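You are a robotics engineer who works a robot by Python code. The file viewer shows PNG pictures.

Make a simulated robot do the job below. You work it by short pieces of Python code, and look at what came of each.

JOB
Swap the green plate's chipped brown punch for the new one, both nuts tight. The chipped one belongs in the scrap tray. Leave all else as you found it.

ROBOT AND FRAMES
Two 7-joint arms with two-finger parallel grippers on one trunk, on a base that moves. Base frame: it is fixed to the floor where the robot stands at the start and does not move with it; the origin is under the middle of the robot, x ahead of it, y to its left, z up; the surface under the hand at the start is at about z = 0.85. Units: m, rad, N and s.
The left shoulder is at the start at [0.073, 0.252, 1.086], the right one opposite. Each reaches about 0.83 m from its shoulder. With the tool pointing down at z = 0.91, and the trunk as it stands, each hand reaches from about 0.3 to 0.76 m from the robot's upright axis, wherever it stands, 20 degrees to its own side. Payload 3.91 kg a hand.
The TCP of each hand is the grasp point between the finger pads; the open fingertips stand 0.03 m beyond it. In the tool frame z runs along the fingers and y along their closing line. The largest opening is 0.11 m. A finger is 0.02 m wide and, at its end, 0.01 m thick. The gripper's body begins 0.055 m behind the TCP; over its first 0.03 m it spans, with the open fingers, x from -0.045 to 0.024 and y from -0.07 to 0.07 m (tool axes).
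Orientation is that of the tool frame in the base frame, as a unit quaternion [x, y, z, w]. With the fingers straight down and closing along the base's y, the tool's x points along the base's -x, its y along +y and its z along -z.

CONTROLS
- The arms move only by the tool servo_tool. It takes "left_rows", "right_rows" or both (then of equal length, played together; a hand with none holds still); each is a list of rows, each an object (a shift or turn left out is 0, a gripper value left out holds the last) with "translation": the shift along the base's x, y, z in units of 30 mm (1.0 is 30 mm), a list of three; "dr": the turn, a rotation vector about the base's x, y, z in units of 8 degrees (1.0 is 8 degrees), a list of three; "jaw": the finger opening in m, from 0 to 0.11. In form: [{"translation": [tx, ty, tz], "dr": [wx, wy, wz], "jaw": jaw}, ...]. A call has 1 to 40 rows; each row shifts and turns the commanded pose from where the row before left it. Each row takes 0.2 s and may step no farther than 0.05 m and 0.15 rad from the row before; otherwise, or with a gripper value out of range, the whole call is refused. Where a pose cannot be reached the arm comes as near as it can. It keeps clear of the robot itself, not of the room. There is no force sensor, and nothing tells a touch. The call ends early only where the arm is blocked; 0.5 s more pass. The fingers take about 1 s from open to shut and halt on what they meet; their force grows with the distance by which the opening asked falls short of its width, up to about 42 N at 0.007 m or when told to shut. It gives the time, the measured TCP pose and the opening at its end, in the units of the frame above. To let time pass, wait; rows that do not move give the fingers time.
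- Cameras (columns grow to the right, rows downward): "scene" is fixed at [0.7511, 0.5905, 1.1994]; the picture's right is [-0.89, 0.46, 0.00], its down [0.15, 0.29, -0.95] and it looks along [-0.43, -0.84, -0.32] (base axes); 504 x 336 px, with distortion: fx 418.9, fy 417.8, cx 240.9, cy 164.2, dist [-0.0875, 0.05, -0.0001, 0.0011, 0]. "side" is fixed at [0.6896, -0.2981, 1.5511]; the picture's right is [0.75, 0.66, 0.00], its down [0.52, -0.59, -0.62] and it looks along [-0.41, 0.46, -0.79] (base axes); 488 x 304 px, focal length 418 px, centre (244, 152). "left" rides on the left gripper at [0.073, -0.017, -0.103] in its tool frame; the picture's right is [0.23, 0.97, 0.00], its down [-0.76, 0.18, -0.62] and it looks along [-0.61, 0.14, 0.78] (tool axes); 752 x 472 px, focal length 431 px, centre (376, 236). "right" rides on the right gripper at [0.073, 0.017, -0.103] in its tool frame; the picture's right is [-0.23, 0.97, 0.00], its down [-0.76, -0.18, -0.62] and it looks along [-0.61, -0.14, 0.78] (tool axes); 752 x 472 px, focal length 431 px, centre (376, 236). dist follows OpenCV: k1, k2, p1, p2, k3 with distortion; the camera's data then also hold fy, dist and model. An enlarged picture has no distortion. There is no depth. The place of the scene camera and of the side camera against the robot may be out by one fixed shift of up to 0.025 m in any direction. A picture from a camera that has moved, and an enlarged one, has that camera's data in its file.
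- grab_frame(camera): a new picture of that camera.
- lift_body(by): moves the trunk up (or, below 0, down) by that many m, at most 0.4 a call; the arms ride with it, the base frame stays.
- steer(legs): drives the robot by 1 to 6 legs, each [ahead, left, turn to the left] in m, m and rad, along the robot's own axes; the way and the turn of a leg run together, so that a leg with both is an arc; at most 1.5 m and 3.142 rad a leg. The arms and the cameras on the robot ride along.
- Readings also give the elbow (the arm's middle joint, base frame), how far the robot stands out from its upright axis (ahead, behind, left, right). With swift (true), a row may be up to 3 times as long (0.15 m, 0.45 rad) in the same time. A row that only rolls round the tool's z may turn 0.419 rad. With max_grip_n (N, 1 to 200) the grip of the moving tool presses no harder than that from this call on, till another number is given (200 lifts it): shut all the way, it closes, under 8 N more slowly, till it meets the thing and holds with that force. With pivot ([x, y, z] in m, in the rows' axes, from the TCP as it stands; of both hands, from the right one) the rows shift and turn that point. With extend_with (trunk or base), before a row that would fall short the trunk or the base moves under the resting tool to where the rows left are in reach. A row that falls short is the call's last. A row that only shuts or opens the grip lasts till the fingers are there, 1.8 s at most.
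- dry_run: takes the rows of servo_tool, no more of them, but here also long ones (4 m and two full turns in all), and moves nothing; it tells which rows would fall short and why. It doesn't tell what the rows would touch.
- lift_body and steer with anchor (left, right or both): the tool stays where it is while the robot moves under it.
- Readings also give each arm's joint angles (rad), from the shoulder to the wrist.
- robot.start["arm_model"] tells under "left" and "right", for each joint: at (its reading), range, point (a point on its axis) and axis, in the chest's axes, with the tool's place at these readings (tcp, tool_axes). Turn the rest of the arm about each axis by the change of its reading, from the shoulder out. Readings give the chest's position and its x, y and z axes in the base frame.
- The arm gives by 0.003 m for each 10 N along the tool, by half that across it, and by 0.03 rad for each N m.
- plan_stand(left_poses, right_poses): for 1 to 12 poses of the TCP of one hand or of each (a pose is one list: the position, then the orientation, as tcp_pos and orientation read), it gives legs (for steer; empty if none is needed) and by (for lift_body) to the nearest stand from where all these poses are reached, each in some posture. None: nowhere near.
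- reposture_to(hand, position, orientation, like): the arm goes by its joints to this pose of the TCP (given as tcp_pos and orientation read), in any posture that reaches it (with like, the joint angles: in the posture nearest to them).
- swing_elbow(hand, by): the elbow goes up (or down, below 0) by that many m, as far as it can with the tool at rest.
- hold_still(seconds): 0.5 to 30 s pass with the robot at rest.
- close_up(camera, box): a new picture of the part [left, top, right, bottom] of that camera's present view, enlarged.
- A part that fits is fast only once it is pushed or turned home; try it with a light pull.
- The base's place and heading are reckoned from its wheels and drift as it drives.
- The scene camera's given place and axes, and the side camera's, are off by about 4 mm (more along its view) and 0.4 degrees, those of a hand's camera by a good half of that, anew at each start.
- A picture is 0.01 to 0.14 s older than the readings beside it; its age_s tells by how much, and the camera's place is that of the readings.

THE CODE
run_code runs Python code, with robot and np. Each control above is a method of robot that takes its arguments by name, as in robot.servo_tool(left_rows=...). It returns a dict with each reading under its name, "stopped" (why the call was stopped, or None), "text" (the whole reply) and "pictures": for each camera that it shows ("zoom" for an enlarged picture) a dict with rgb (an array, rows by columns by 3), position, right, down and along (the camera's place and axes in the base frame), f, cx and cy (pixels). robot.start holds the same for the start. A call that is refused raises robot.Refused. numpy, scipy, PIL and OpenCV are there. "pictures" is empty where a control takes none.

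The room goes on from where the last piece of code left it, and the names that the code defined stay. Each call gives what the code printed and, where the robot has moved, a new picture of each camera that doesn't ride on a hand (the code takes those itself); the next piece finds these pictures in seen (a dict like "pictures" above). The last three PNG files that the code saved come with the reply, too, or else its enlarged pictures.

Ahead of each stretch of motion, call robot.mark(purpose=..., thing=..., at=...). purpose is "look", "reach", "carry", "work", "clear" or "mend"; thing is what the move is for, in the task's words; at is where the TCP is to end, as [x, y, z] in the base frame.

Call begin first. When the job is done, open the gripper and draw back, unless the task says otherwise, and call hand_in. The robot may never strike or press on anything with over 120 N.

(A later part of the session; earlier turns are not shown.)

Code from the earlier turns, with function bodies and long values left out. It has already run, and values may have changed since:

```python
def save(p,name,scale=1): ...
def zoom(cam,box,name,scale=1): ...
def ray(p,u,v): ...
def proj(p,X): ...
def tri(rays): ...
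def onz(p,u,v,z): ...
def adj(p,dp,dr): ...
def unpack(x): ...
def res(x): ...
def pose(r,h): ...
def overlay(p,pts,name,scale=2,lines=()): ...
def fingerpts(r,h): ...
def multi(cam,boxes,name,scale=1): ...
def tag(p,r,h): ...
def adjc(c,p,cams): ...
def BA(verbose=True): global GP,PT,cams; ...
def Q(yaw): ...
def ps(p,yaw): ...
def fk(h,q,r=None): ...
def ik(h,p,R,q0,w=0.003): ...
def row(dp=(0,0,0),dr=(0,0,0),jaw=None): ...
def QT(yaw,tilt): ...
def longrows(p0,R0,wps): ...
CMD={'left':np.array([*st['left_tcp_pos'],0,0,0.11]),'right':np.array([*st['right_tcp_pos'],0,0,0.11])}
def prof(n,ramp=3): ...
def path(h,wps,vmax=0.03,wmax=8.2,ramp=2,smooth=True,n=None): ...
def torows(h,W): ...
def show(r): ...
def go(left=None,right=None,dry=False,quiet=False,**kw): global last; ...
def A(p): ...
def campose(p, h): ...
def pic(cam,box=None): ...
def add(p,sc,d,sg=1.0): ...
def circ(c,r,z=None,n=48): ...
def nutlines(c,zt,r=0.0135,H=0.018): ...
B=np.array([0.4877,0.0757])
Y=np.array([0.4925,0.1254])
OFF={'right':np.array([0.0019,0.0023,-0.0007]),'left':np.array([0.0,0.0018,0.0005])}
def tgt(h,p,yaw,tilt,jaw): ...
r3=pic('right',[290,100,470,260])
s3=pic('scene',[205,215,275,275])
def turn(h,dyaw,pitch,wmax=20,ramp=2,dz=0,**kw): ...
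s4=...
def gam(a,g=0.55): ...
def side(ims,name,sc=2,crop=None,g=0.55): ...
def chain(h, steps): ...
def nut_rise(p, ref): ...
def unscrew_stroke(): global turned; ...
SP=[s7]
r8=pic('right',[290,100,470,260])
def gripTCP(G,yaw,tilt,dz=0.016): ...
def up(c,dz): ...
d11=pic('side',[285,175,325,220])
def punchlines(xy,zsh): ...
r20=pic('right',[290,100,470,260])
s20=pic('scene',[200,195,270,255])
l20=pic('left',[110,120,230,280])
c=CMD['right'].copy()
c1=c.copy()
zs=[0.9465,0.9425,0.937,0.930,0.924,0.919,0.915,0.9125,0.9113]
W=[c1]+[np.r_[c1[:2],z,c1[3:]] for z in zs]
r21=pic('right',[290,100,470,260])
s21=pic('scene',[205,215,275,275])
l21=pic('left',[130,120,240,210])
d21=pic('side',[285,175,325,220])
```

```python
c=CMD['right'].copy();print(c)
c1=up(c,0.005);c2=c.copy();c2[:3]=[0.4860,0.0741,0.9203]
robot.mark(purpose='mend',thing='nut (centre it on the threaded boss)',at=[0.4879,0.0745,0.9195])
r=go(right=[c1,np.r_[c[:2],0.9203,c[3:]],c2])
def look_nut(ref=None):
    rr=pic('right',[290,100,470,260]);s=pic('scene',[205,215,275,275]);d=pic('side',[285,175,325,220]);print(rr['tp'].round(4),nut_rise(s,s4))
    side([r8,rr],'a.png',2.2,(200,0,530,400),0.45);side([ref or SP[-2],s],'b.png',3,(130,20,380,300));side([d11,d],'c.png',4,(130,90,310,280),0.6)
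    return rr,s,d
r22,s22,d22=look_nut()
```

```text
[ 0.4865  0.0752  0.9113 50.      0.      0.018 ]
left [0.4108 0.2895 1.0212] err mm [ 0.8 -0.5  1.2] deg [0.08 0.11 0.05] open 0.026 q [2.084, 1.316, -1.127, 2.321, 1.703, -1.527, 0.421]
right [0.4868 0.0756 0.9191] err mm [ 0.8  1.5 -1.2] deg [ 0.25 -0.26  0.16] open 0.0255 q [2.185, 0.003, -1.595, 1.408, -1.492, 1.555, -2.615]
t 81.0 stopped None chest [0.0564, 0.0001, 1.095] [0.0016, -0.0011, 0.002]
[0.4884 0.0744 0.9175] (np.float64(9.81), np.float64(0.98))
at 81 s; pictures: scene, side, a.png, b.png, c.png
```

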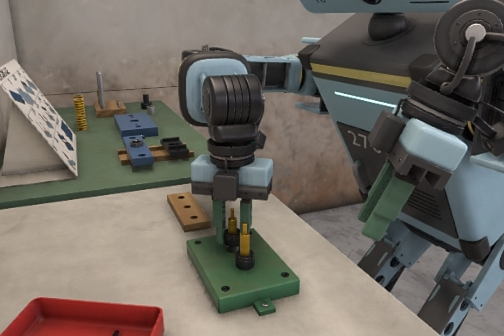

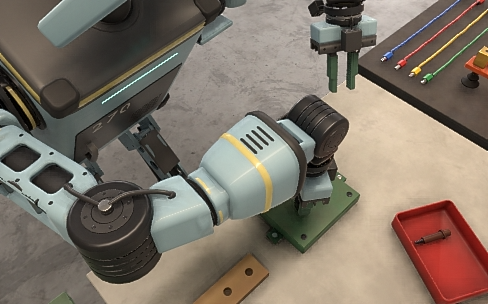

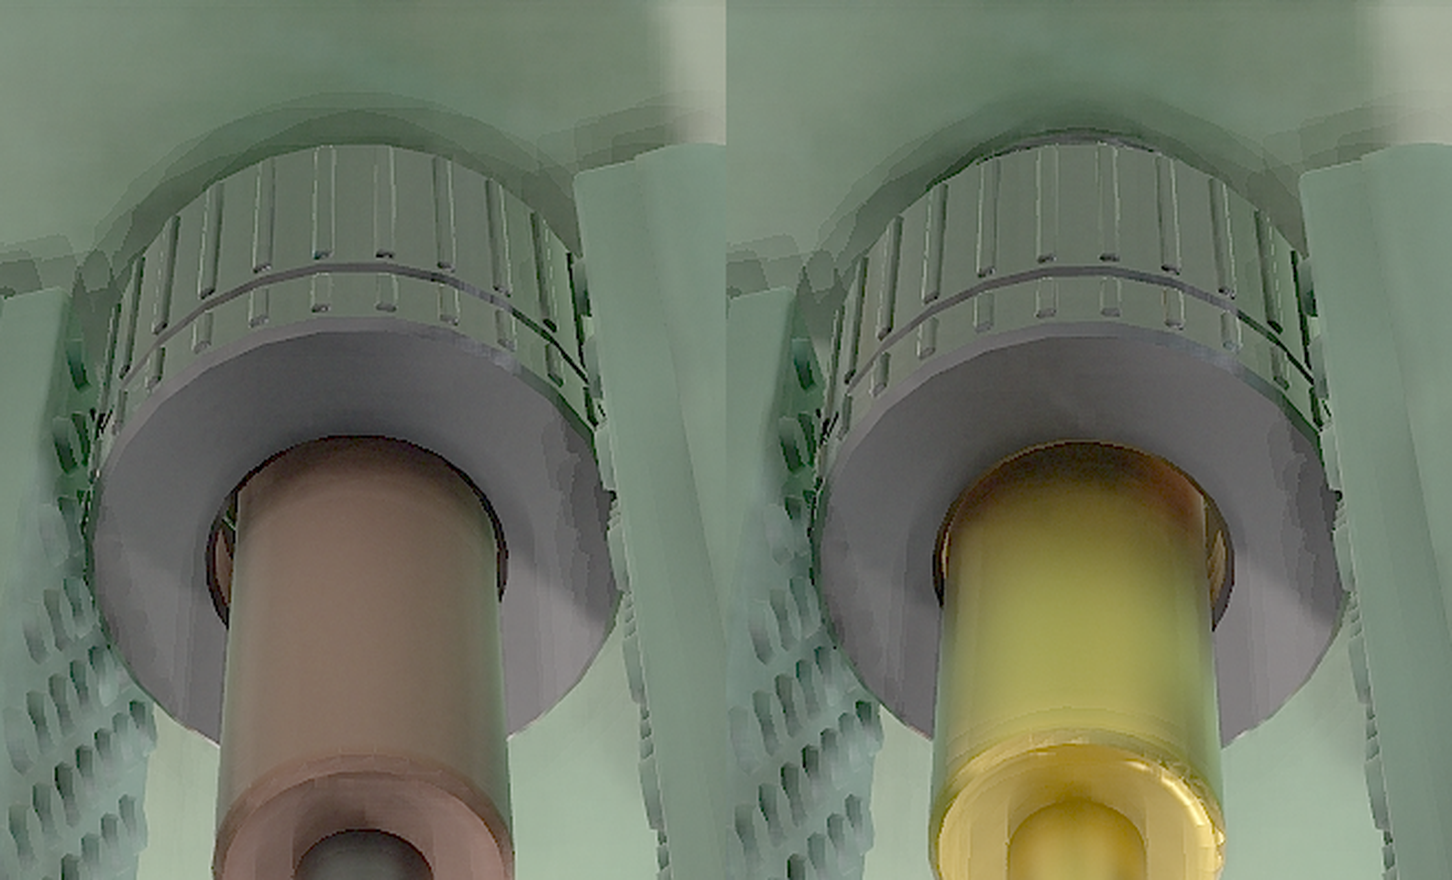

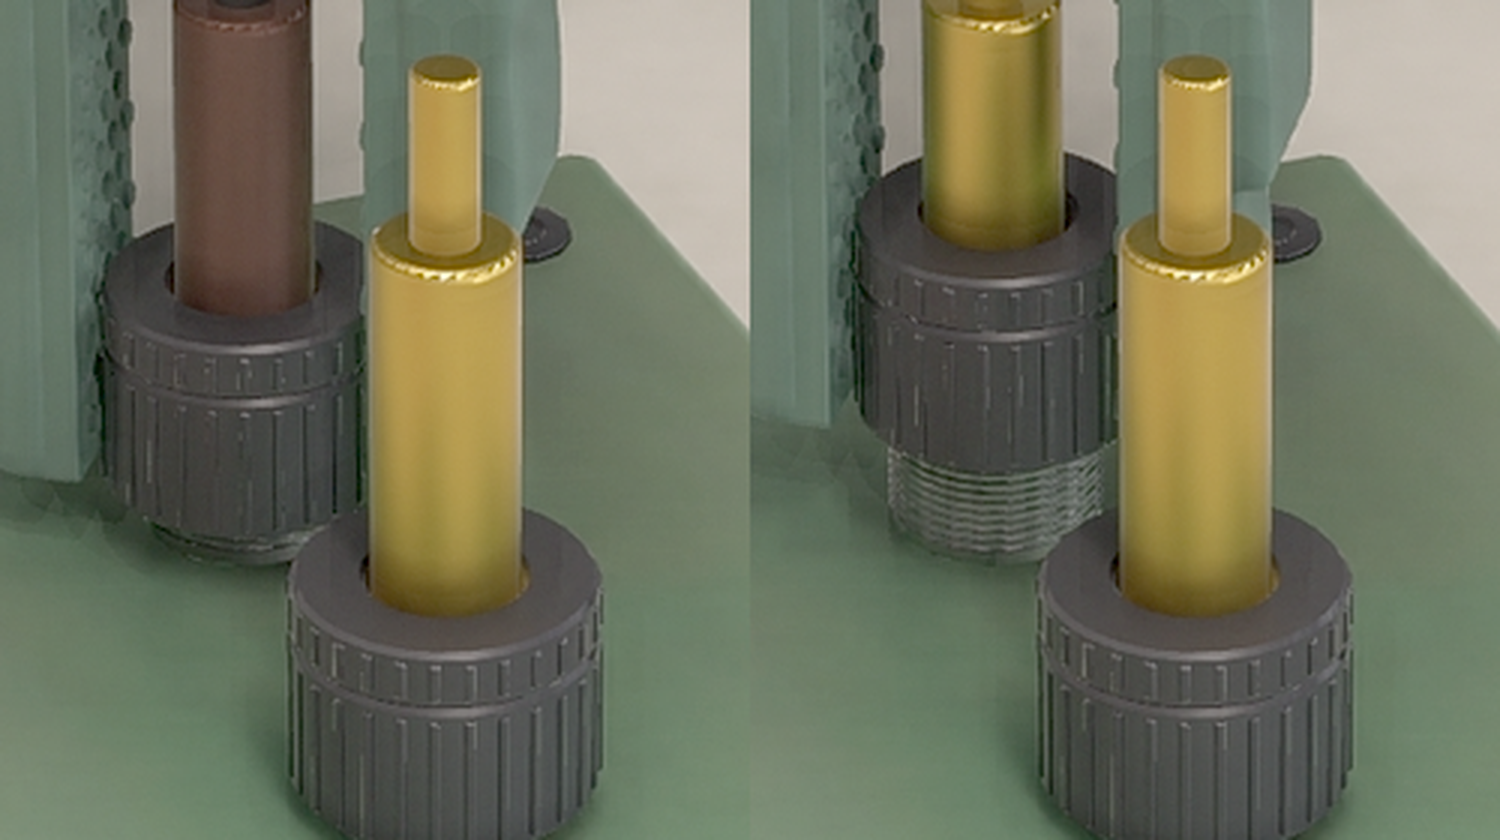

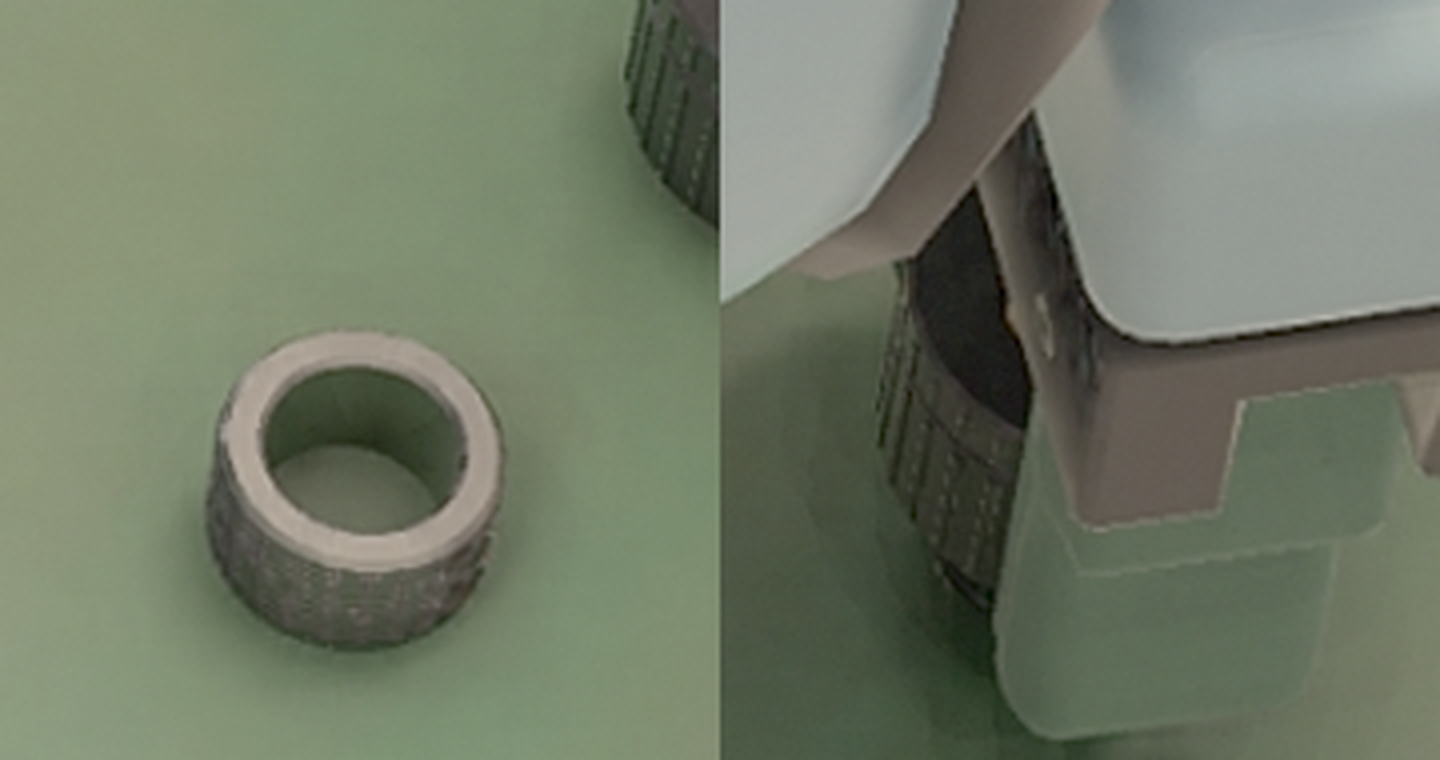

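```python
c=CMD['right'].copy()
robot.mark(purpose='carry',thing='nut (onto the threaded boss)',at=[0.4879,0.0745,0.9125])
r=go(right=[up(c,-0.001),up(c,-0.0022),up(c,-0.0035)])
r23,s23,d23=look_nut()
```

```text
left [0.4108 0.2895 1.0212] err mm [ 0.8 -0.5  1.2] deg [-0.18  0.05 -0.02] open 0.026 q [2.084, 1.316, -1.127, 2.321, 1.703, -1.527, 0.421]
right [0.4866 0.0756 0.9191] err mm [0.6 1.5 2.3] deg [ 0.35 -0.47  0.05] open 0.0255 q [2.185, 0.005, -1.595, 1.414, -1.497, 1.552, -2.609]
t 81.8 stopped None chest [0.0564, 0.0001, 1.0951] [0.0016, -0.0011, 0.002]
[0.4871 0.0748 0.9177] (np.float64(10.23), np.float64(0.98))
at 82 s; pictures: scene, side, a.png, b.png, c.png
```

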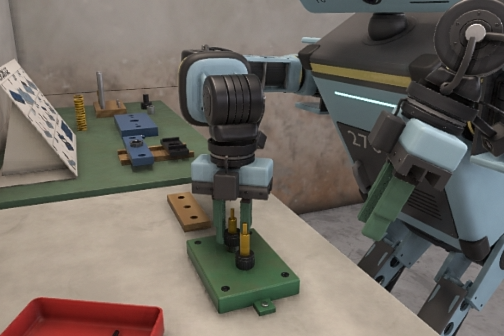

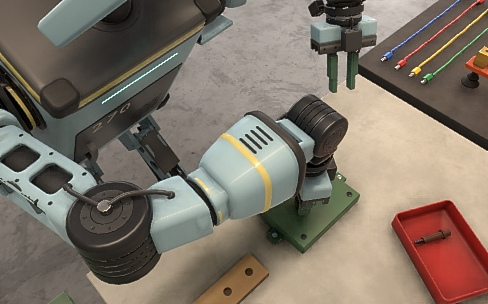

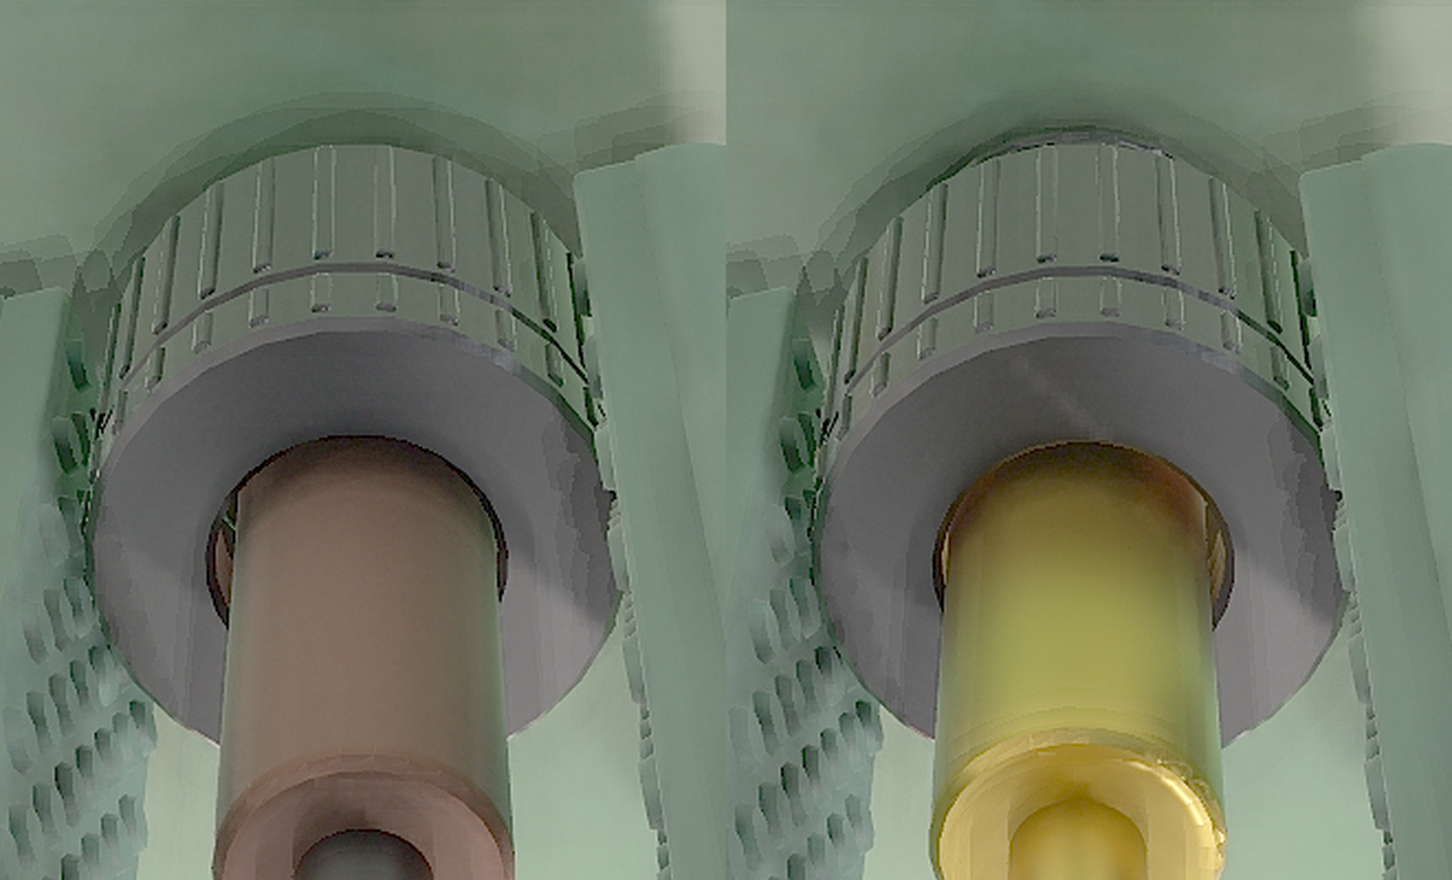

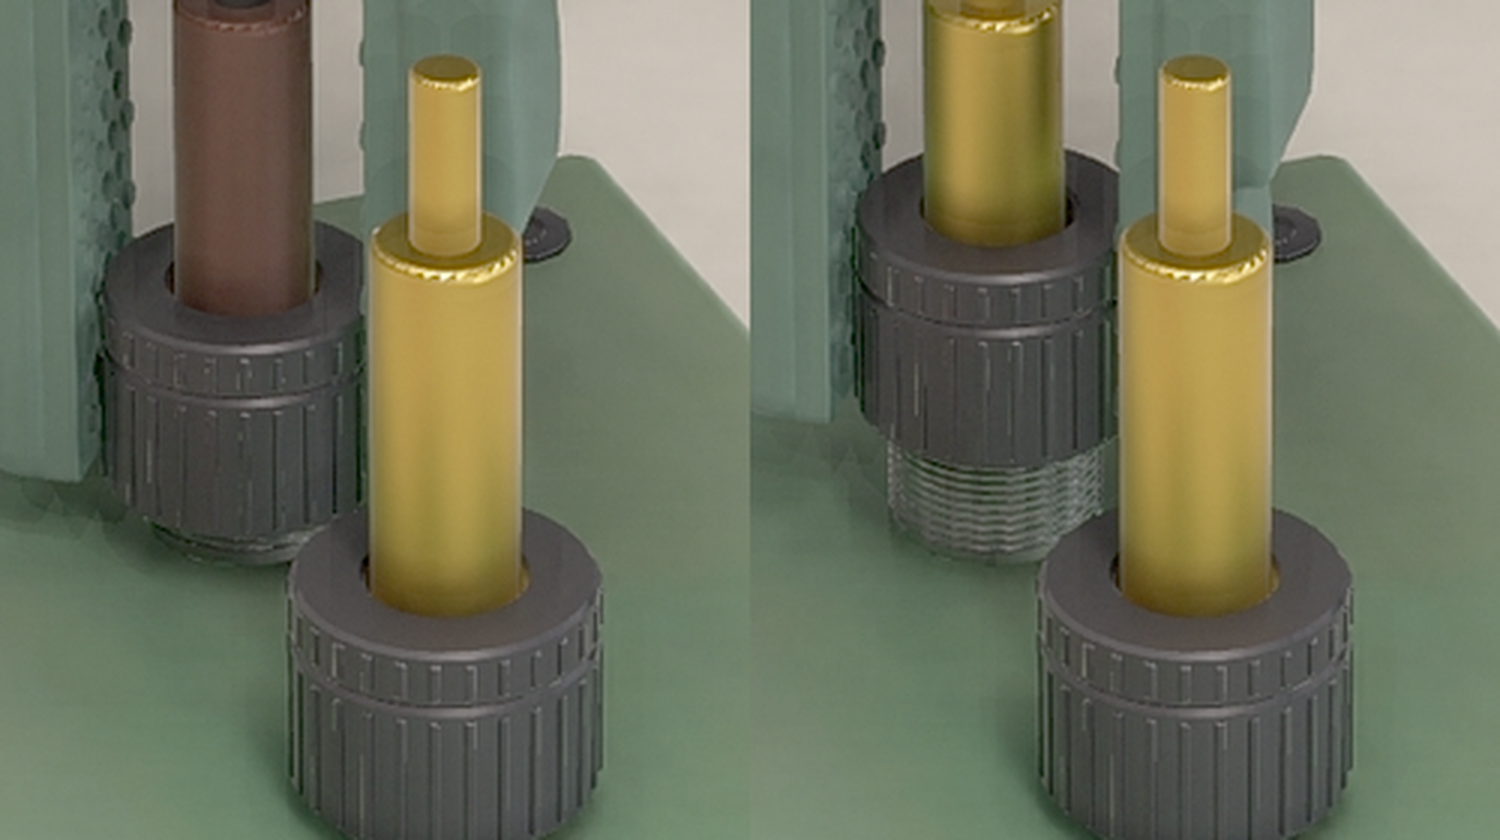

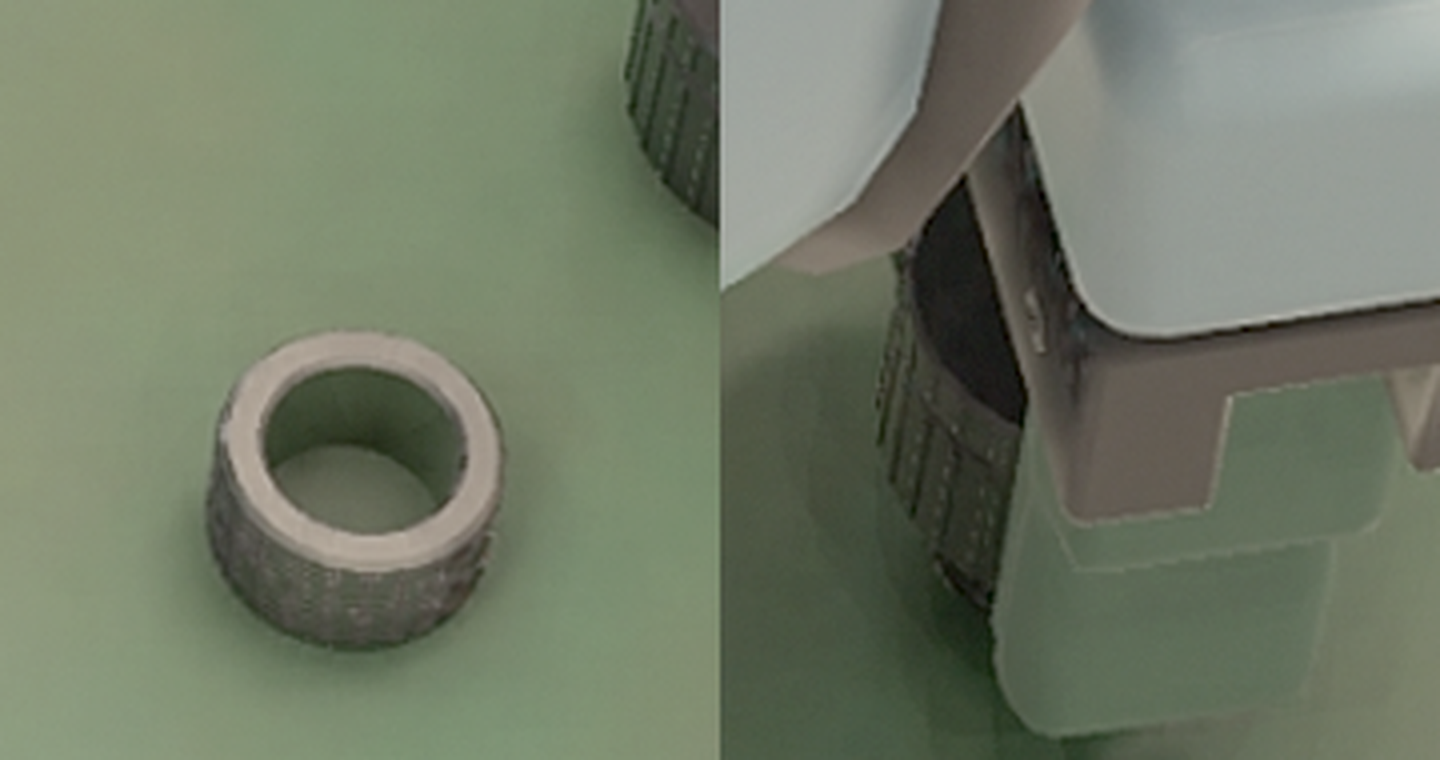

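```python
c=CMD['right'].copy()
robot.mark(purpose='mend',thing='nut (centre it on the threaded boss)',at=[0.4879,0.0752,0.916])
d=np.array([0.0012,0.0004,0,0,0,0])
r=go(right=[c+d*k/3 for k in (1,2,3)])
r24,s24,d24=look_nut()
```

```text
left [0.4108 0.2895 1.0211] err mm [ 0.8 -0.5  1.1] deg [-0.02  0.26  0.13] open 0.026 q [2.084, 1.316, -1.127, 2.321, 1.703, -1.527, 0.421]
right [0.4875 0.0753 0.9154] err mm [ 0.3  0.8 -1.4] deg [ 0.15 -0.31  0.31] open 0.0255 q [2.18, 0.003, -1.599, 1.407, -1.497, 1.552, -2.616]
t 82.6 stopped None chest [0.0564, -0.0, 1.095] [0.0016, -0.0011, 0.002]
[0.4867 0.0752 0.9139] (np.float64(7.35), np.float64(0.98))
at 83 s; pictures: scene, side, a.png, b.png, c.png
```

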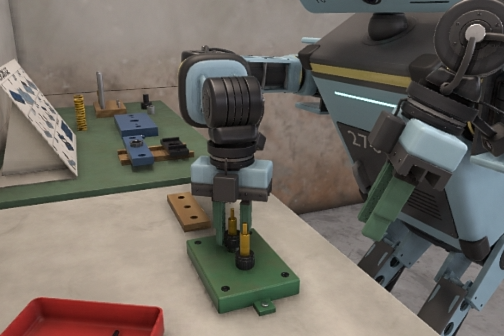

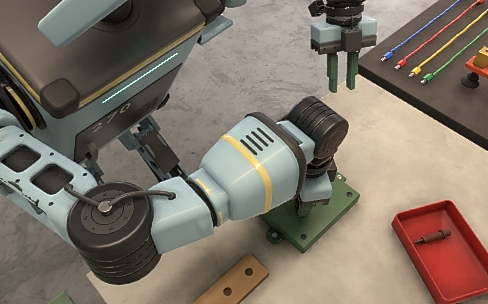

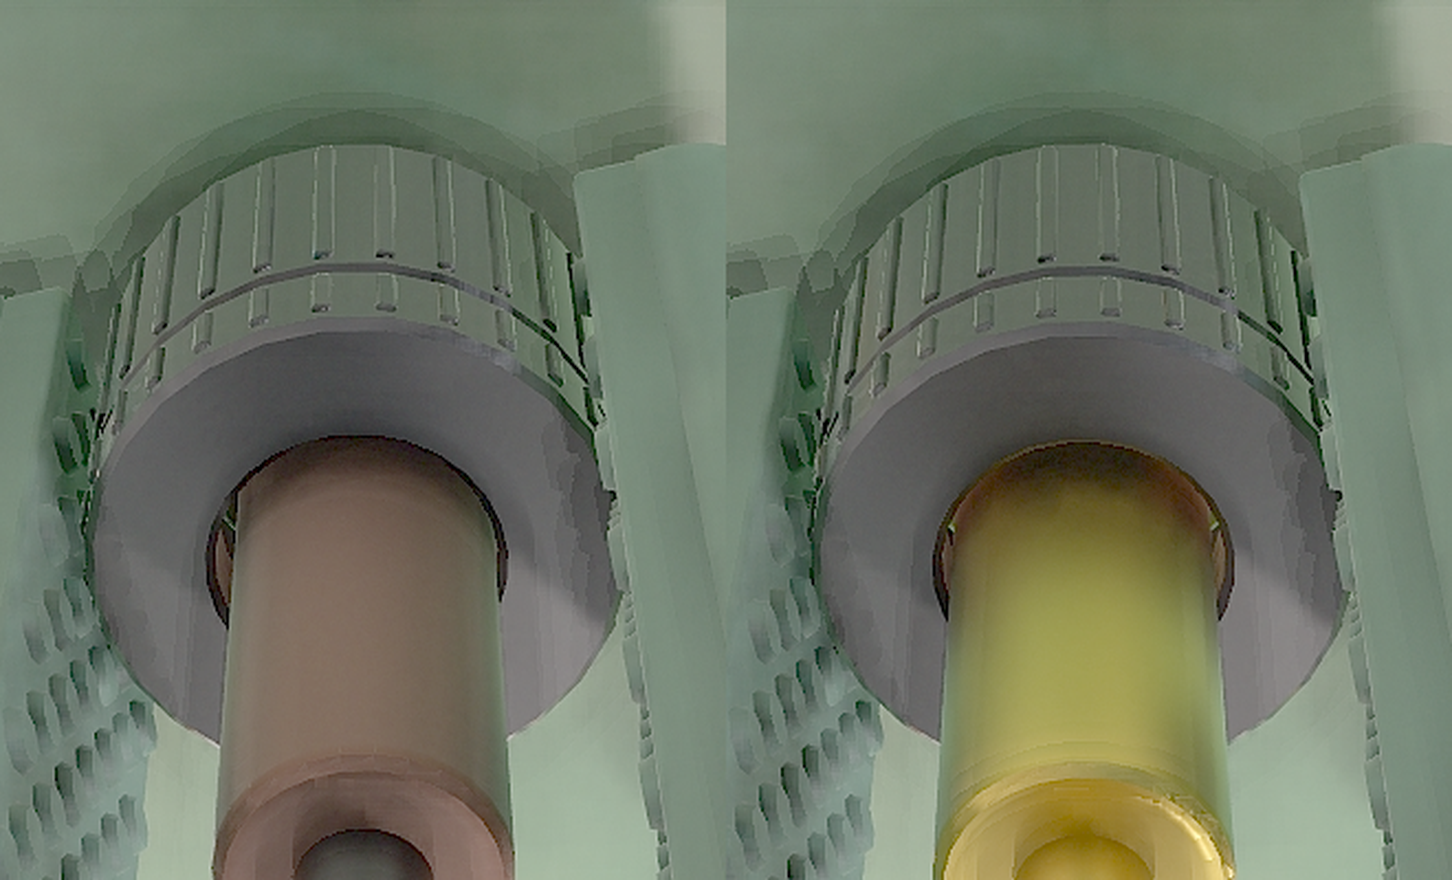

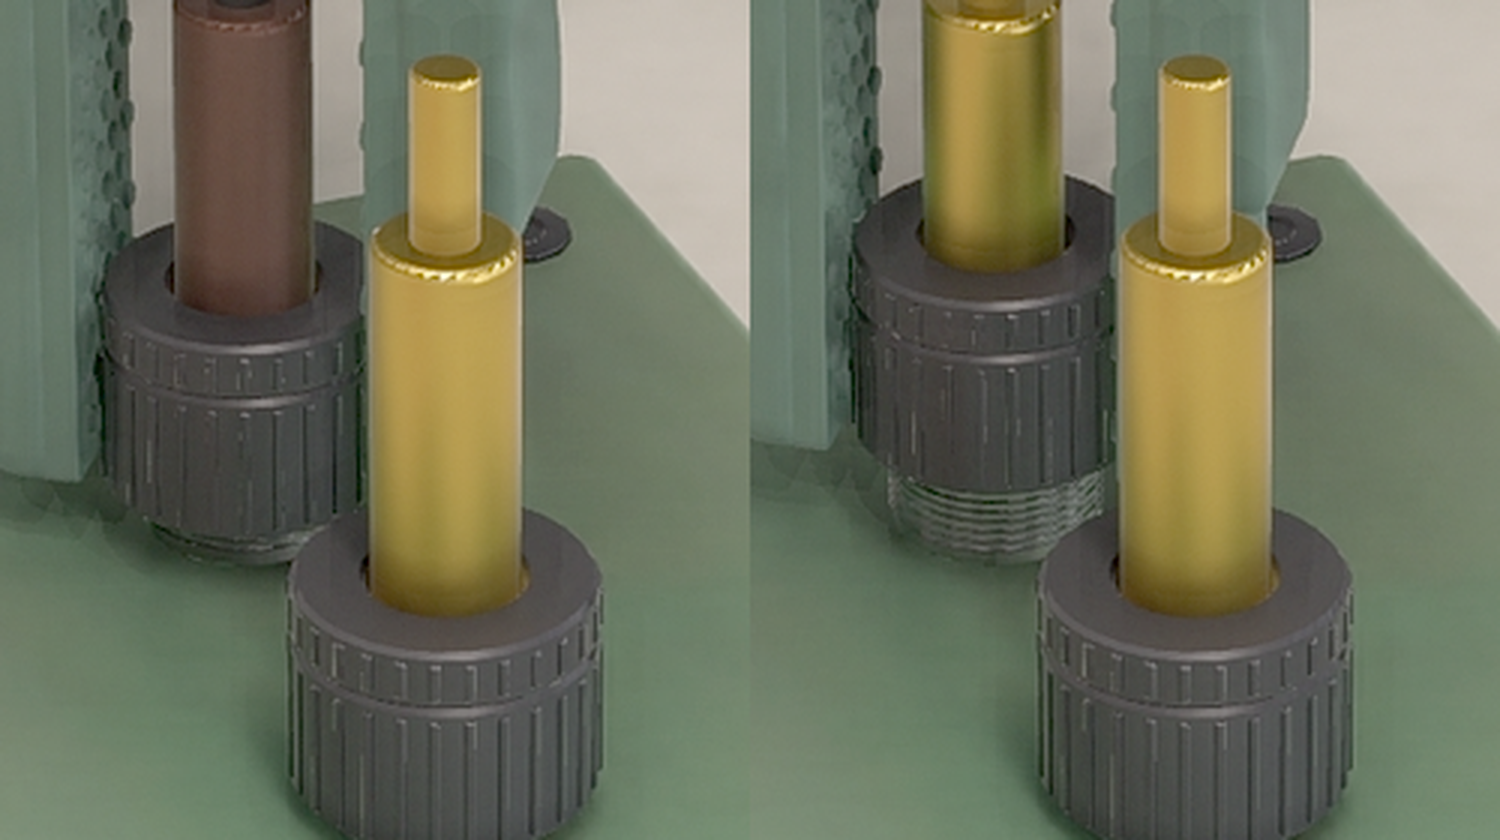

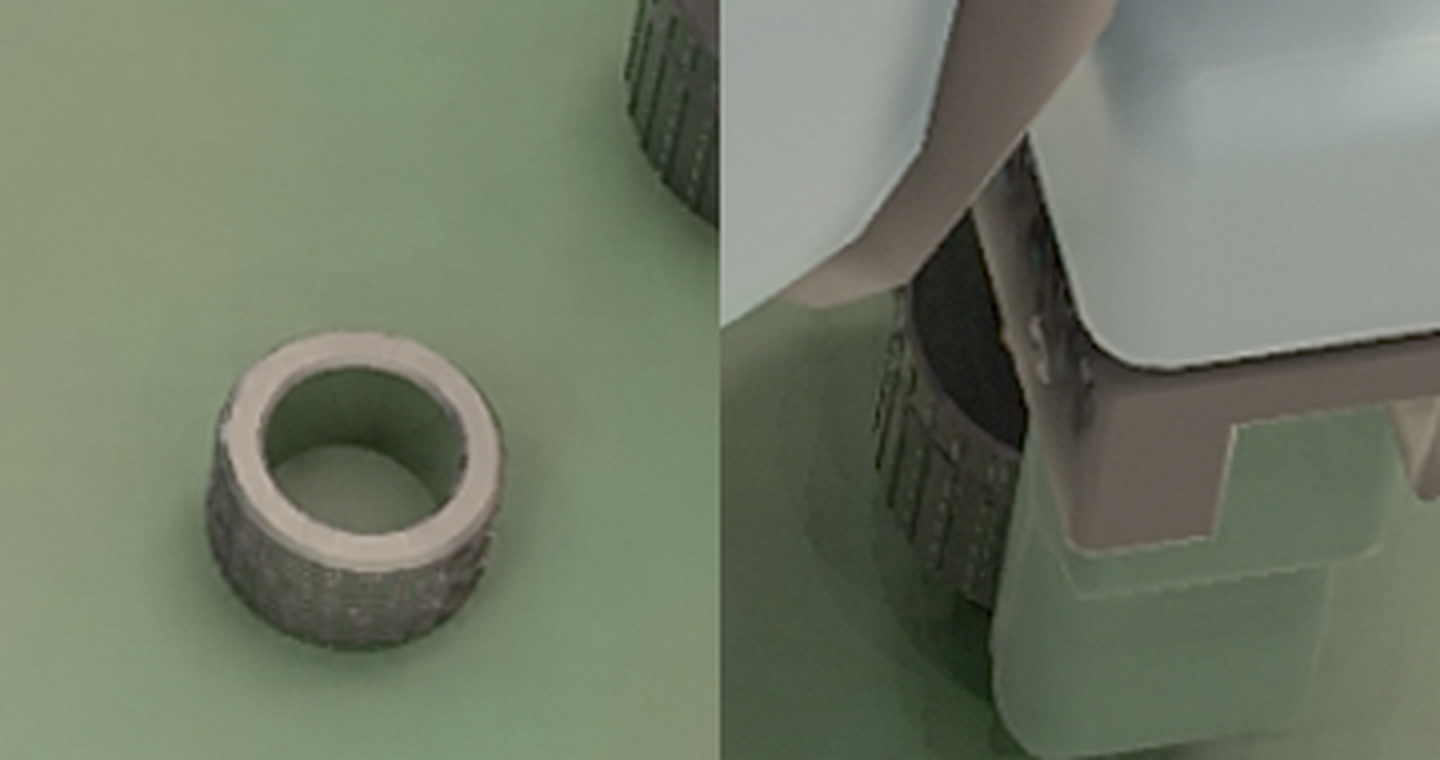

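```python
c=CMD['right'].copy();print(c)
c1=c.copy();c1[:3]=[0.4870,0.0744,0.9105]
c2=c1.copy();c2[2]-=0.00083;c2[3]=-250
robot.mark(purpose='work',thing='nut of the new punch (screw on)',at=[*B,0.9105])
W=chain('right',[(c1,dict(n=4,ramp=1)),(c2,dict(wmax=20,ramp=3))])
r=go(right=W)
r25=pic('right',[290,100,470,260]);s25=pic('scene',[205,215,275,275]);print(r25['tp'].round(4),nut_rise(s25,s4))
side([r24,r25],'a.png',2.2,(200,0,530,400),0.45);side([s3,s25],'b.png',3,(130,20,380,300))
```

```text
[ 0.4872  0.0745  0.9168 50.      0.      0.018 ]
left [0.4107 0.2897 1.0211] err mm [ 0.7 -0.3  1.1] deg [-0.07  0.16  0.24] open 0.026 q [2.08, 1.316, -1.129, 2.321, 1.702, -1.525, 0.419]
right [0.4874 0.075  0.9128] err mm [0.4 0.6 3.1] deg [ 0.19 -0.13  0.2 ] open 0.0254 q [2.313, -0.014, -1.784, 1.407, -1.33, 1.395, 2.599]
t 87.6 stopped None chest [0.0561, -0.0013, 1.0957] [0.0017, -0.0011, 0.002]
[0.489  0.0756 0.9109] (np.float64(2.48), np.float64(0.96))
at 88 s; pictures: scene, side, a.png, b.png
```

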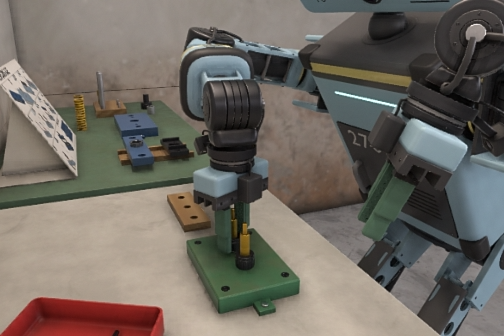

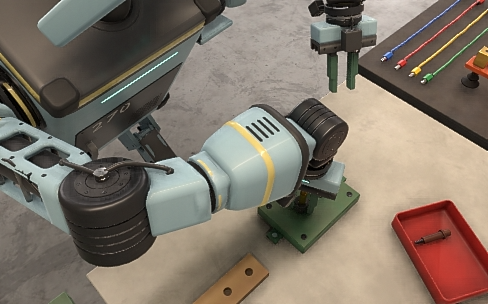

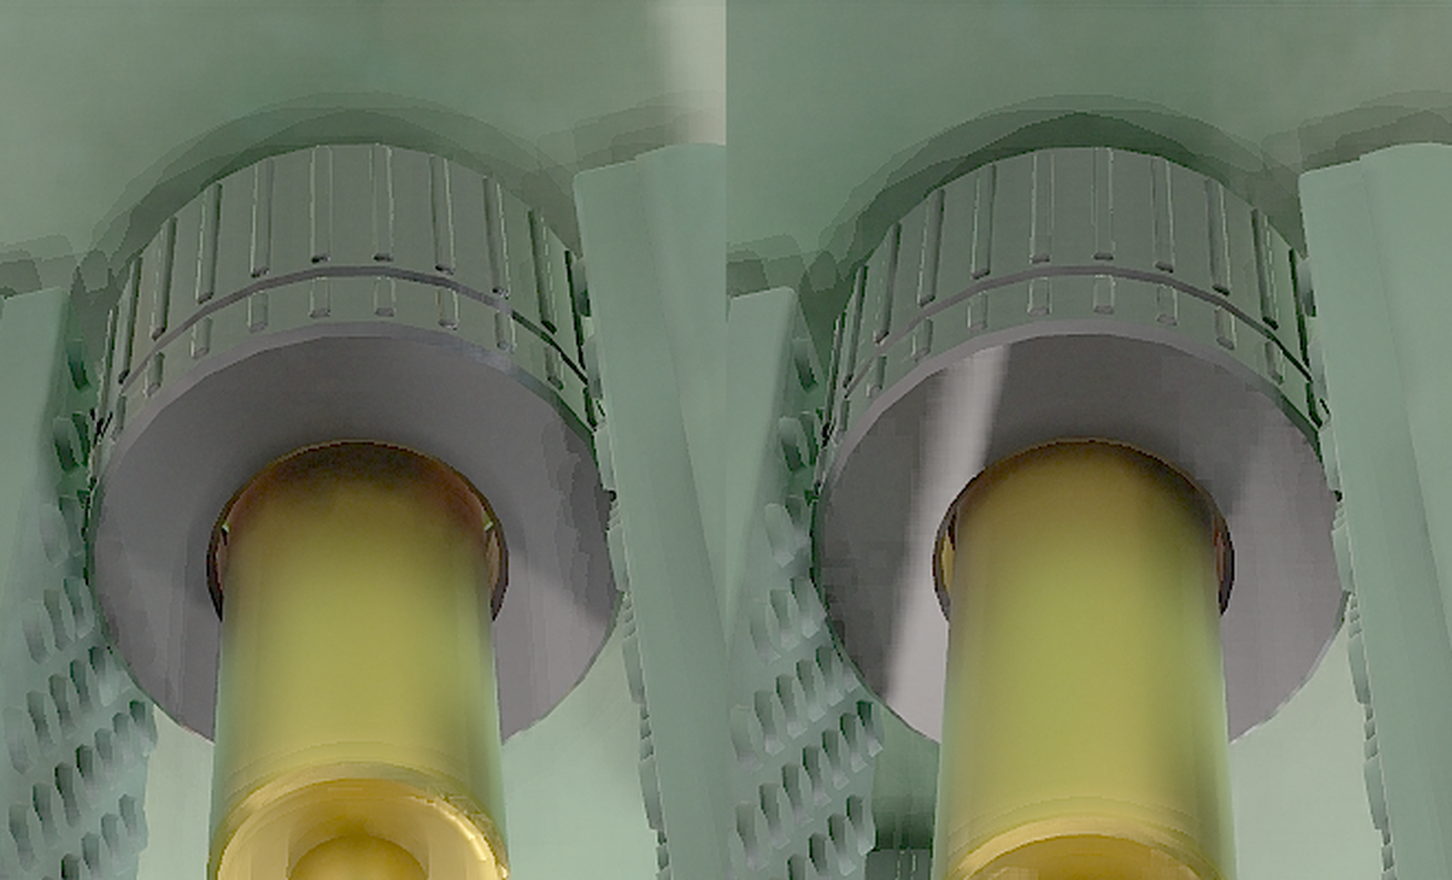

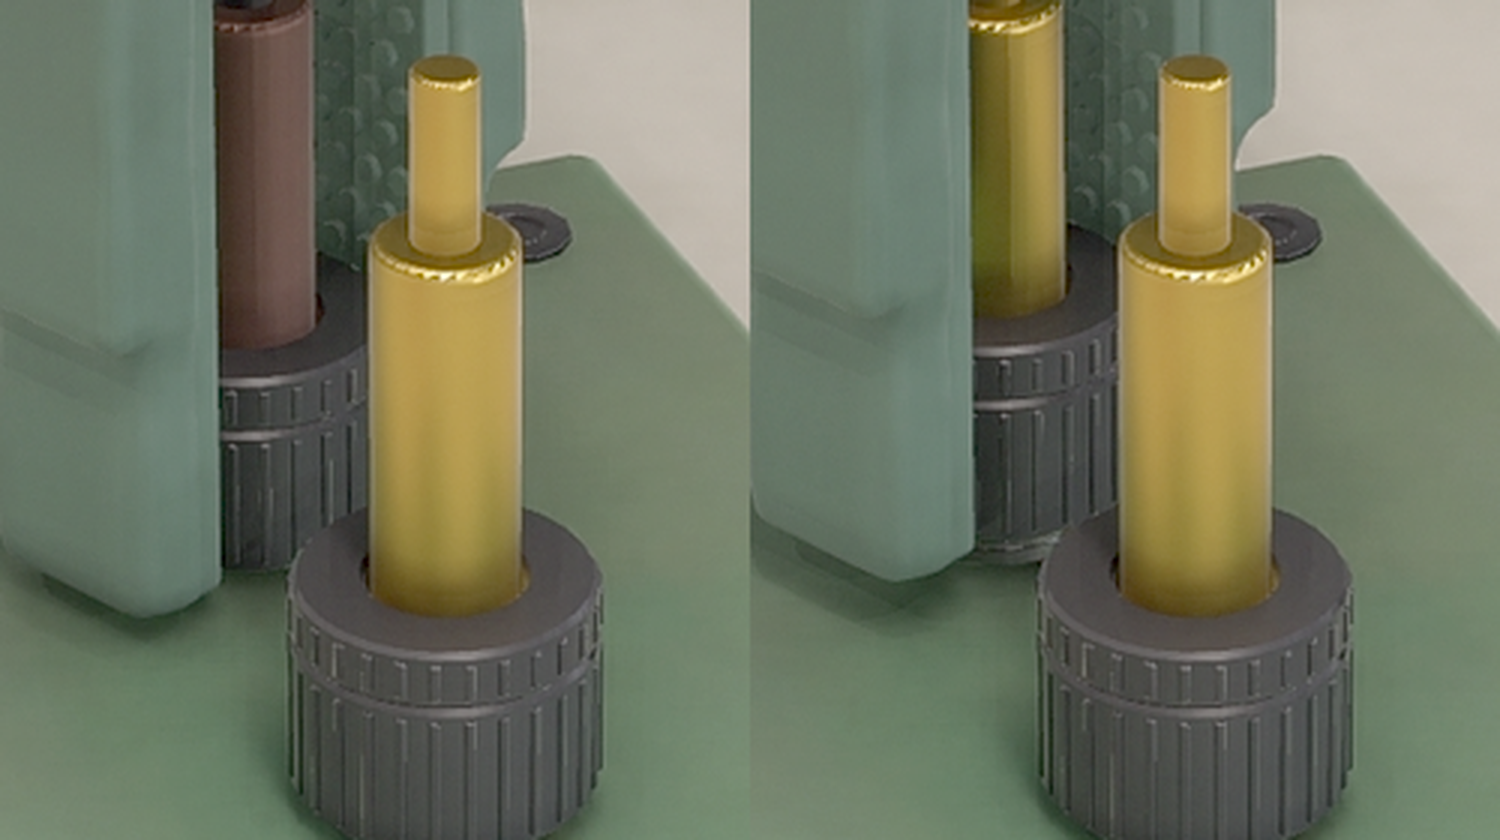

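```python
OFF['right']=np.array([0.0009,0.0014,-0.0005])
def screw_stroke(h,ang=300,ystart=50):
    rem=(h+0.87)/0.87*300/360*0.001
    z0=0.9085+rem;z1=z0-0.001*ang/360-0.0007
    c=CMD['right'].copy();c[2]=max(c[2],z0-OFF['right'][2]-0.001)
    robot.mark(purpose='work',thing='nut of the new punch (screw down)',at=[*B,z1])
    W=chain('right',[(c,dict(n=1)),('jaw',0.036),(tgt('right',[*B,z0],ystart,0,0.036),dict(wmax=23,ramp=1)),('wait',1),('jaw',0.018),(tgt('right',[*B,z1],ystart-ang,0,0.018),dict(wmax=22,ramp=2))])
    return go(right=W)
h=2.48;SQ=[s25]
for i in range(3):
    r=screw_stroke(h)
    s=pic('scene',[205,215,275,275]);SQ.append(s);h2,cc=nut_rise(s,s4);print(i,h2,cc)
    d=h-h2;h=h2
    if r['stopped'] or abs(d-0.87)>0.15 or cc<0.9: break
r26=pic('right',[290,100,470,260])
side([r3,r26],'a.png',2.2,(200,0,530,400),0.45);side([s3,SQ[-1]],'b.png',3,(130,20,380,300))
```

```text
left [0.4103 0.2891 1.0213] err mm [ 0.3 -0.9  1.3] deg [-0.05  0.15  0.13] open 0.026 q [2.091, 1.312, -1.122, 2.32, 1.71, -1.536, 0.421]
right [0.4859 0.0765 0.9098] err mm [-0.9  2.2 -0.9] deg [0.13 0.19 0.04] open 0.0255 q [2.318, -0.019, -1.777, 1.398, -1.325, 1.403, 2.595]
t 95.6 stopped None chest [0.0568, 0.0001, 1.0925] [0.0016, -0.0011, 0.002]
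0 1.58 0.97
left [0.4107 0.2894 1.0212] err mm [ 0.7 -0.6  1.2] deg [-0.05  0.15  0.13] open 0.026 q [2.079, 1.316, -1.129, 2.323, 1.7, -1.524, 0.419]
right [0.4883 0.0761 0.9086] err mm [ 1.5  1.8 -1.2] deg [0.04 0.25 0.04] open 0.0255 q [2.292, -0.016, -1.768, 1.398, -1.347, 1.408, 2.599]
t 103.5 stopped None chest [0.0557, 0.0019, 1.0972] [0.0016, -0.0011, 0.002]
1 0.71 0.97
left [0.4104 0.2896 1.0212] err mm [ 0.4 -0.4  1.2] deg [-0.19  0.08  0.12] open 0.026 q [2.065, 1.316, -1.122, 2.323, 1.695, -1.524, 0.419]
right [0.4862 0.0761 0.9071] err mm [-0.6  1.8 -1.9] deg [ 0.09 -0.07  0.11] open 0.0254 q [2.279, -0.014, -1.765, 1.401, -1.361, 1.408, 2.602]
t 111.4 stopped None chest [0.0561, -0.0003, 1.0983] [0.0016, -0.0011, 0.002]
2 -0.16 0.96
at 111 s; pictures: scene, side, a.png, b.png
```

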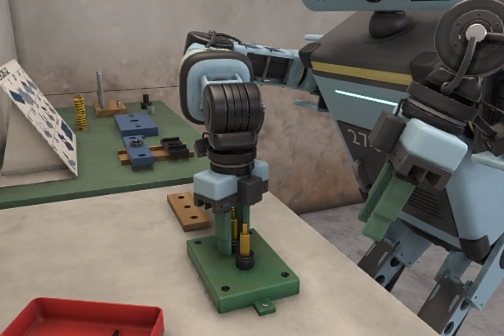

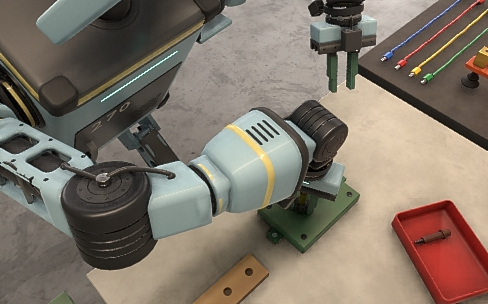

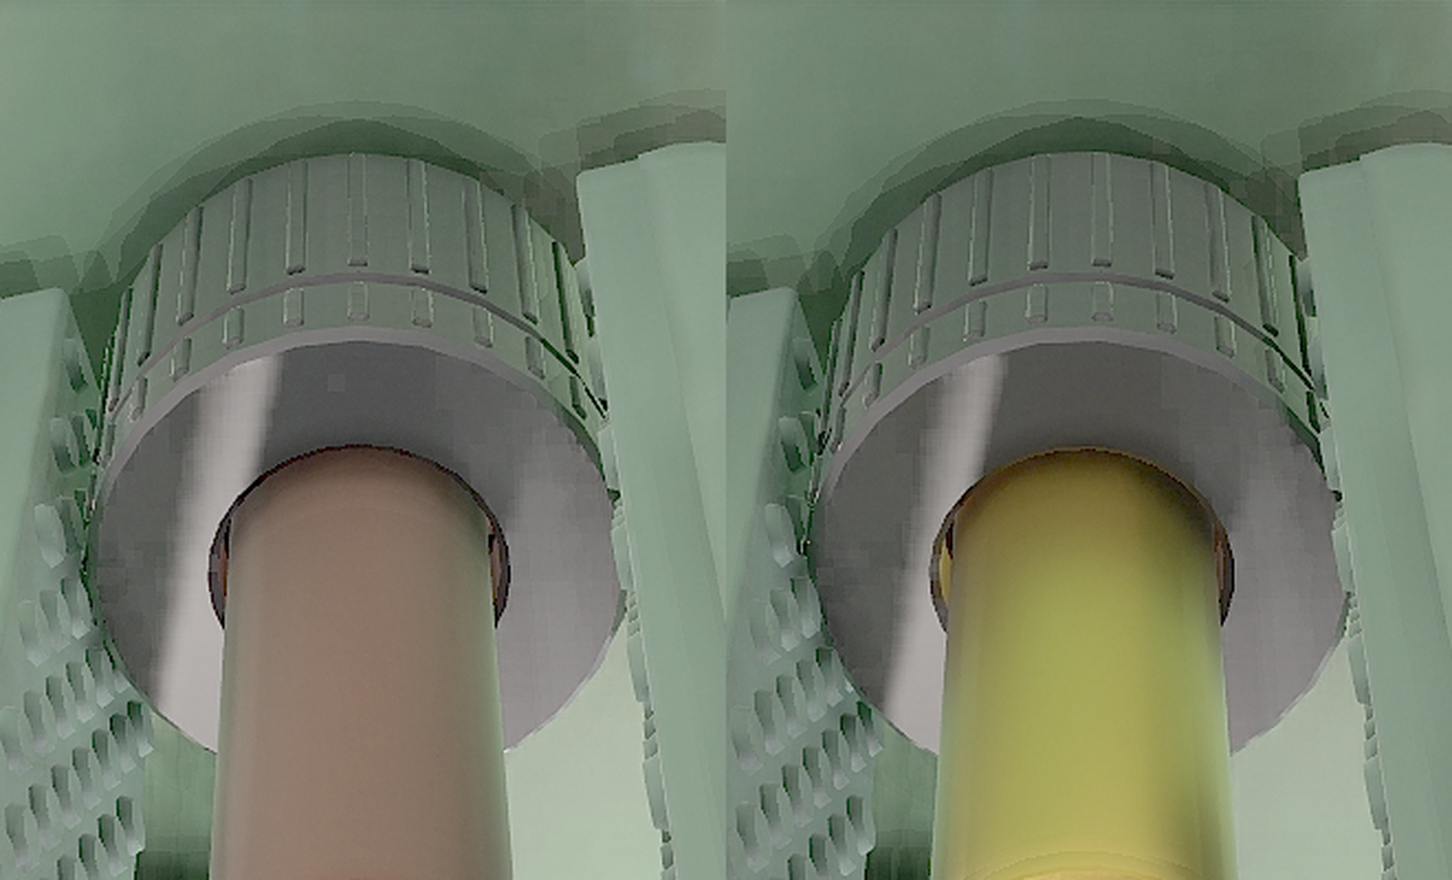

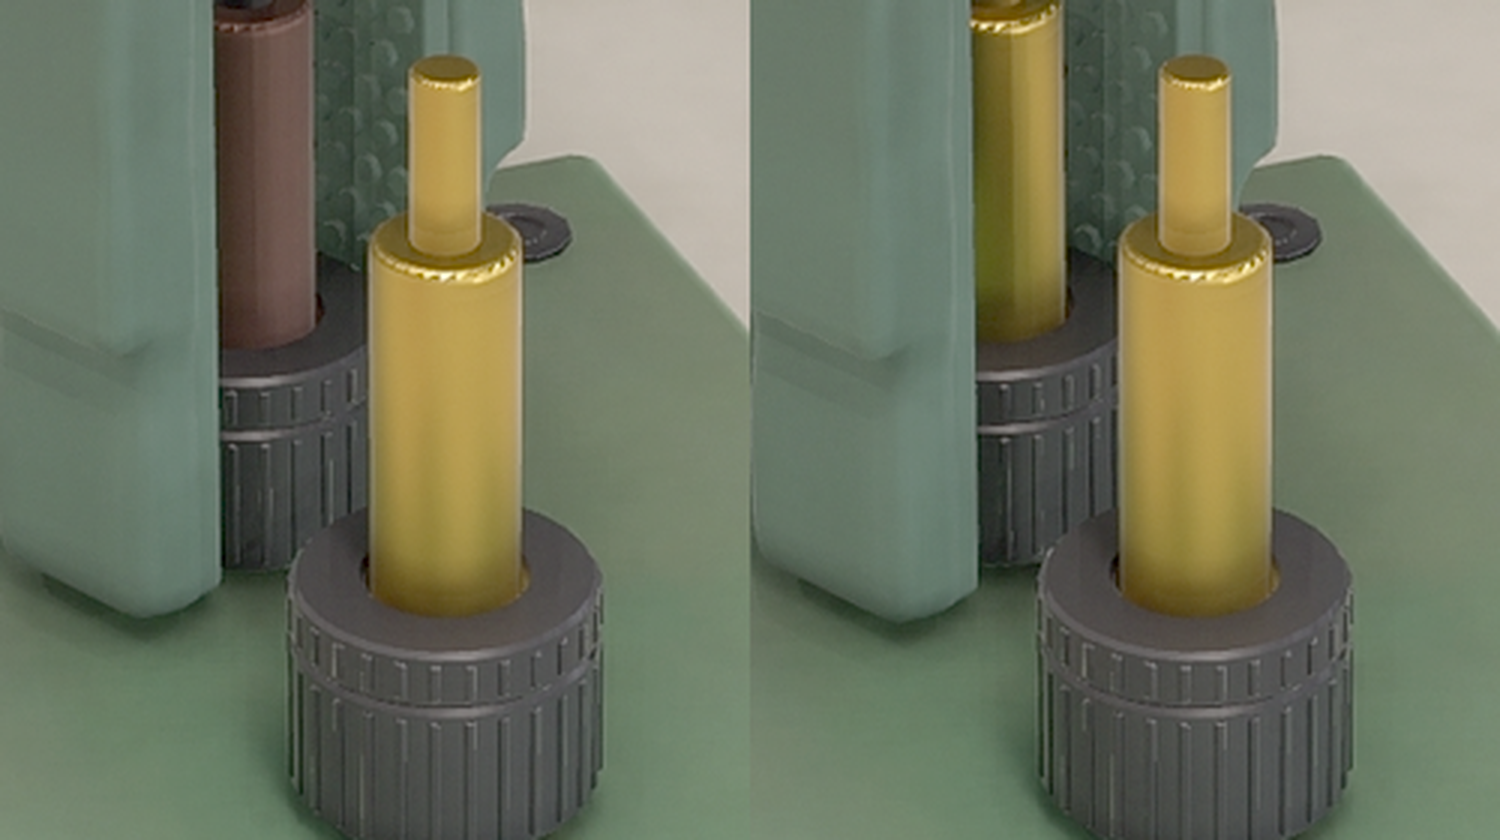

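```python
OFF['right']=np.array([0.0007,0.0014,-0.0012])
r=screw_stroke(h,ang=230)
RB=[290,100,470,260]
r27=pic('right',RB);s27=pic('scene',[205,215,275,275]);print(nut_rise(s27,s4))
l27=pic('left',[130,120,240,210])
side([r26,r27],'a.png',2.2,(200,0,530,400),0.45);side([s3,s27],'b.png',3,(130,20,380,300));save(l27,'c.png',1.5)
```

```text
left [0.4107 0.2895 1.0212] err mm [ 0.7 -0.5  1.2] deg [-0.19  0.08  0.12] open 0.026 q [2.066, 1.316, -1.122, 2.323, 1.696, -1.524, 0.419]
right [0.4886 0.0761 0.9082] err mm [ 1.6  1.8 -0.8] deg [ 0.    0.   -0.11] open 0.0255 q [2.236, -0.007, -1.705, 1.4, -1.419, 1.461, 1.391]
t 118.7 stopped None chest [0.0565, -0.0004, 1.0978] [0.0016, -0.0011, 0.002]
(np.float64(-1.61), np.float64(0.1))
at 119 s; pictures: scene, side, a.png, b.png, c.png
```

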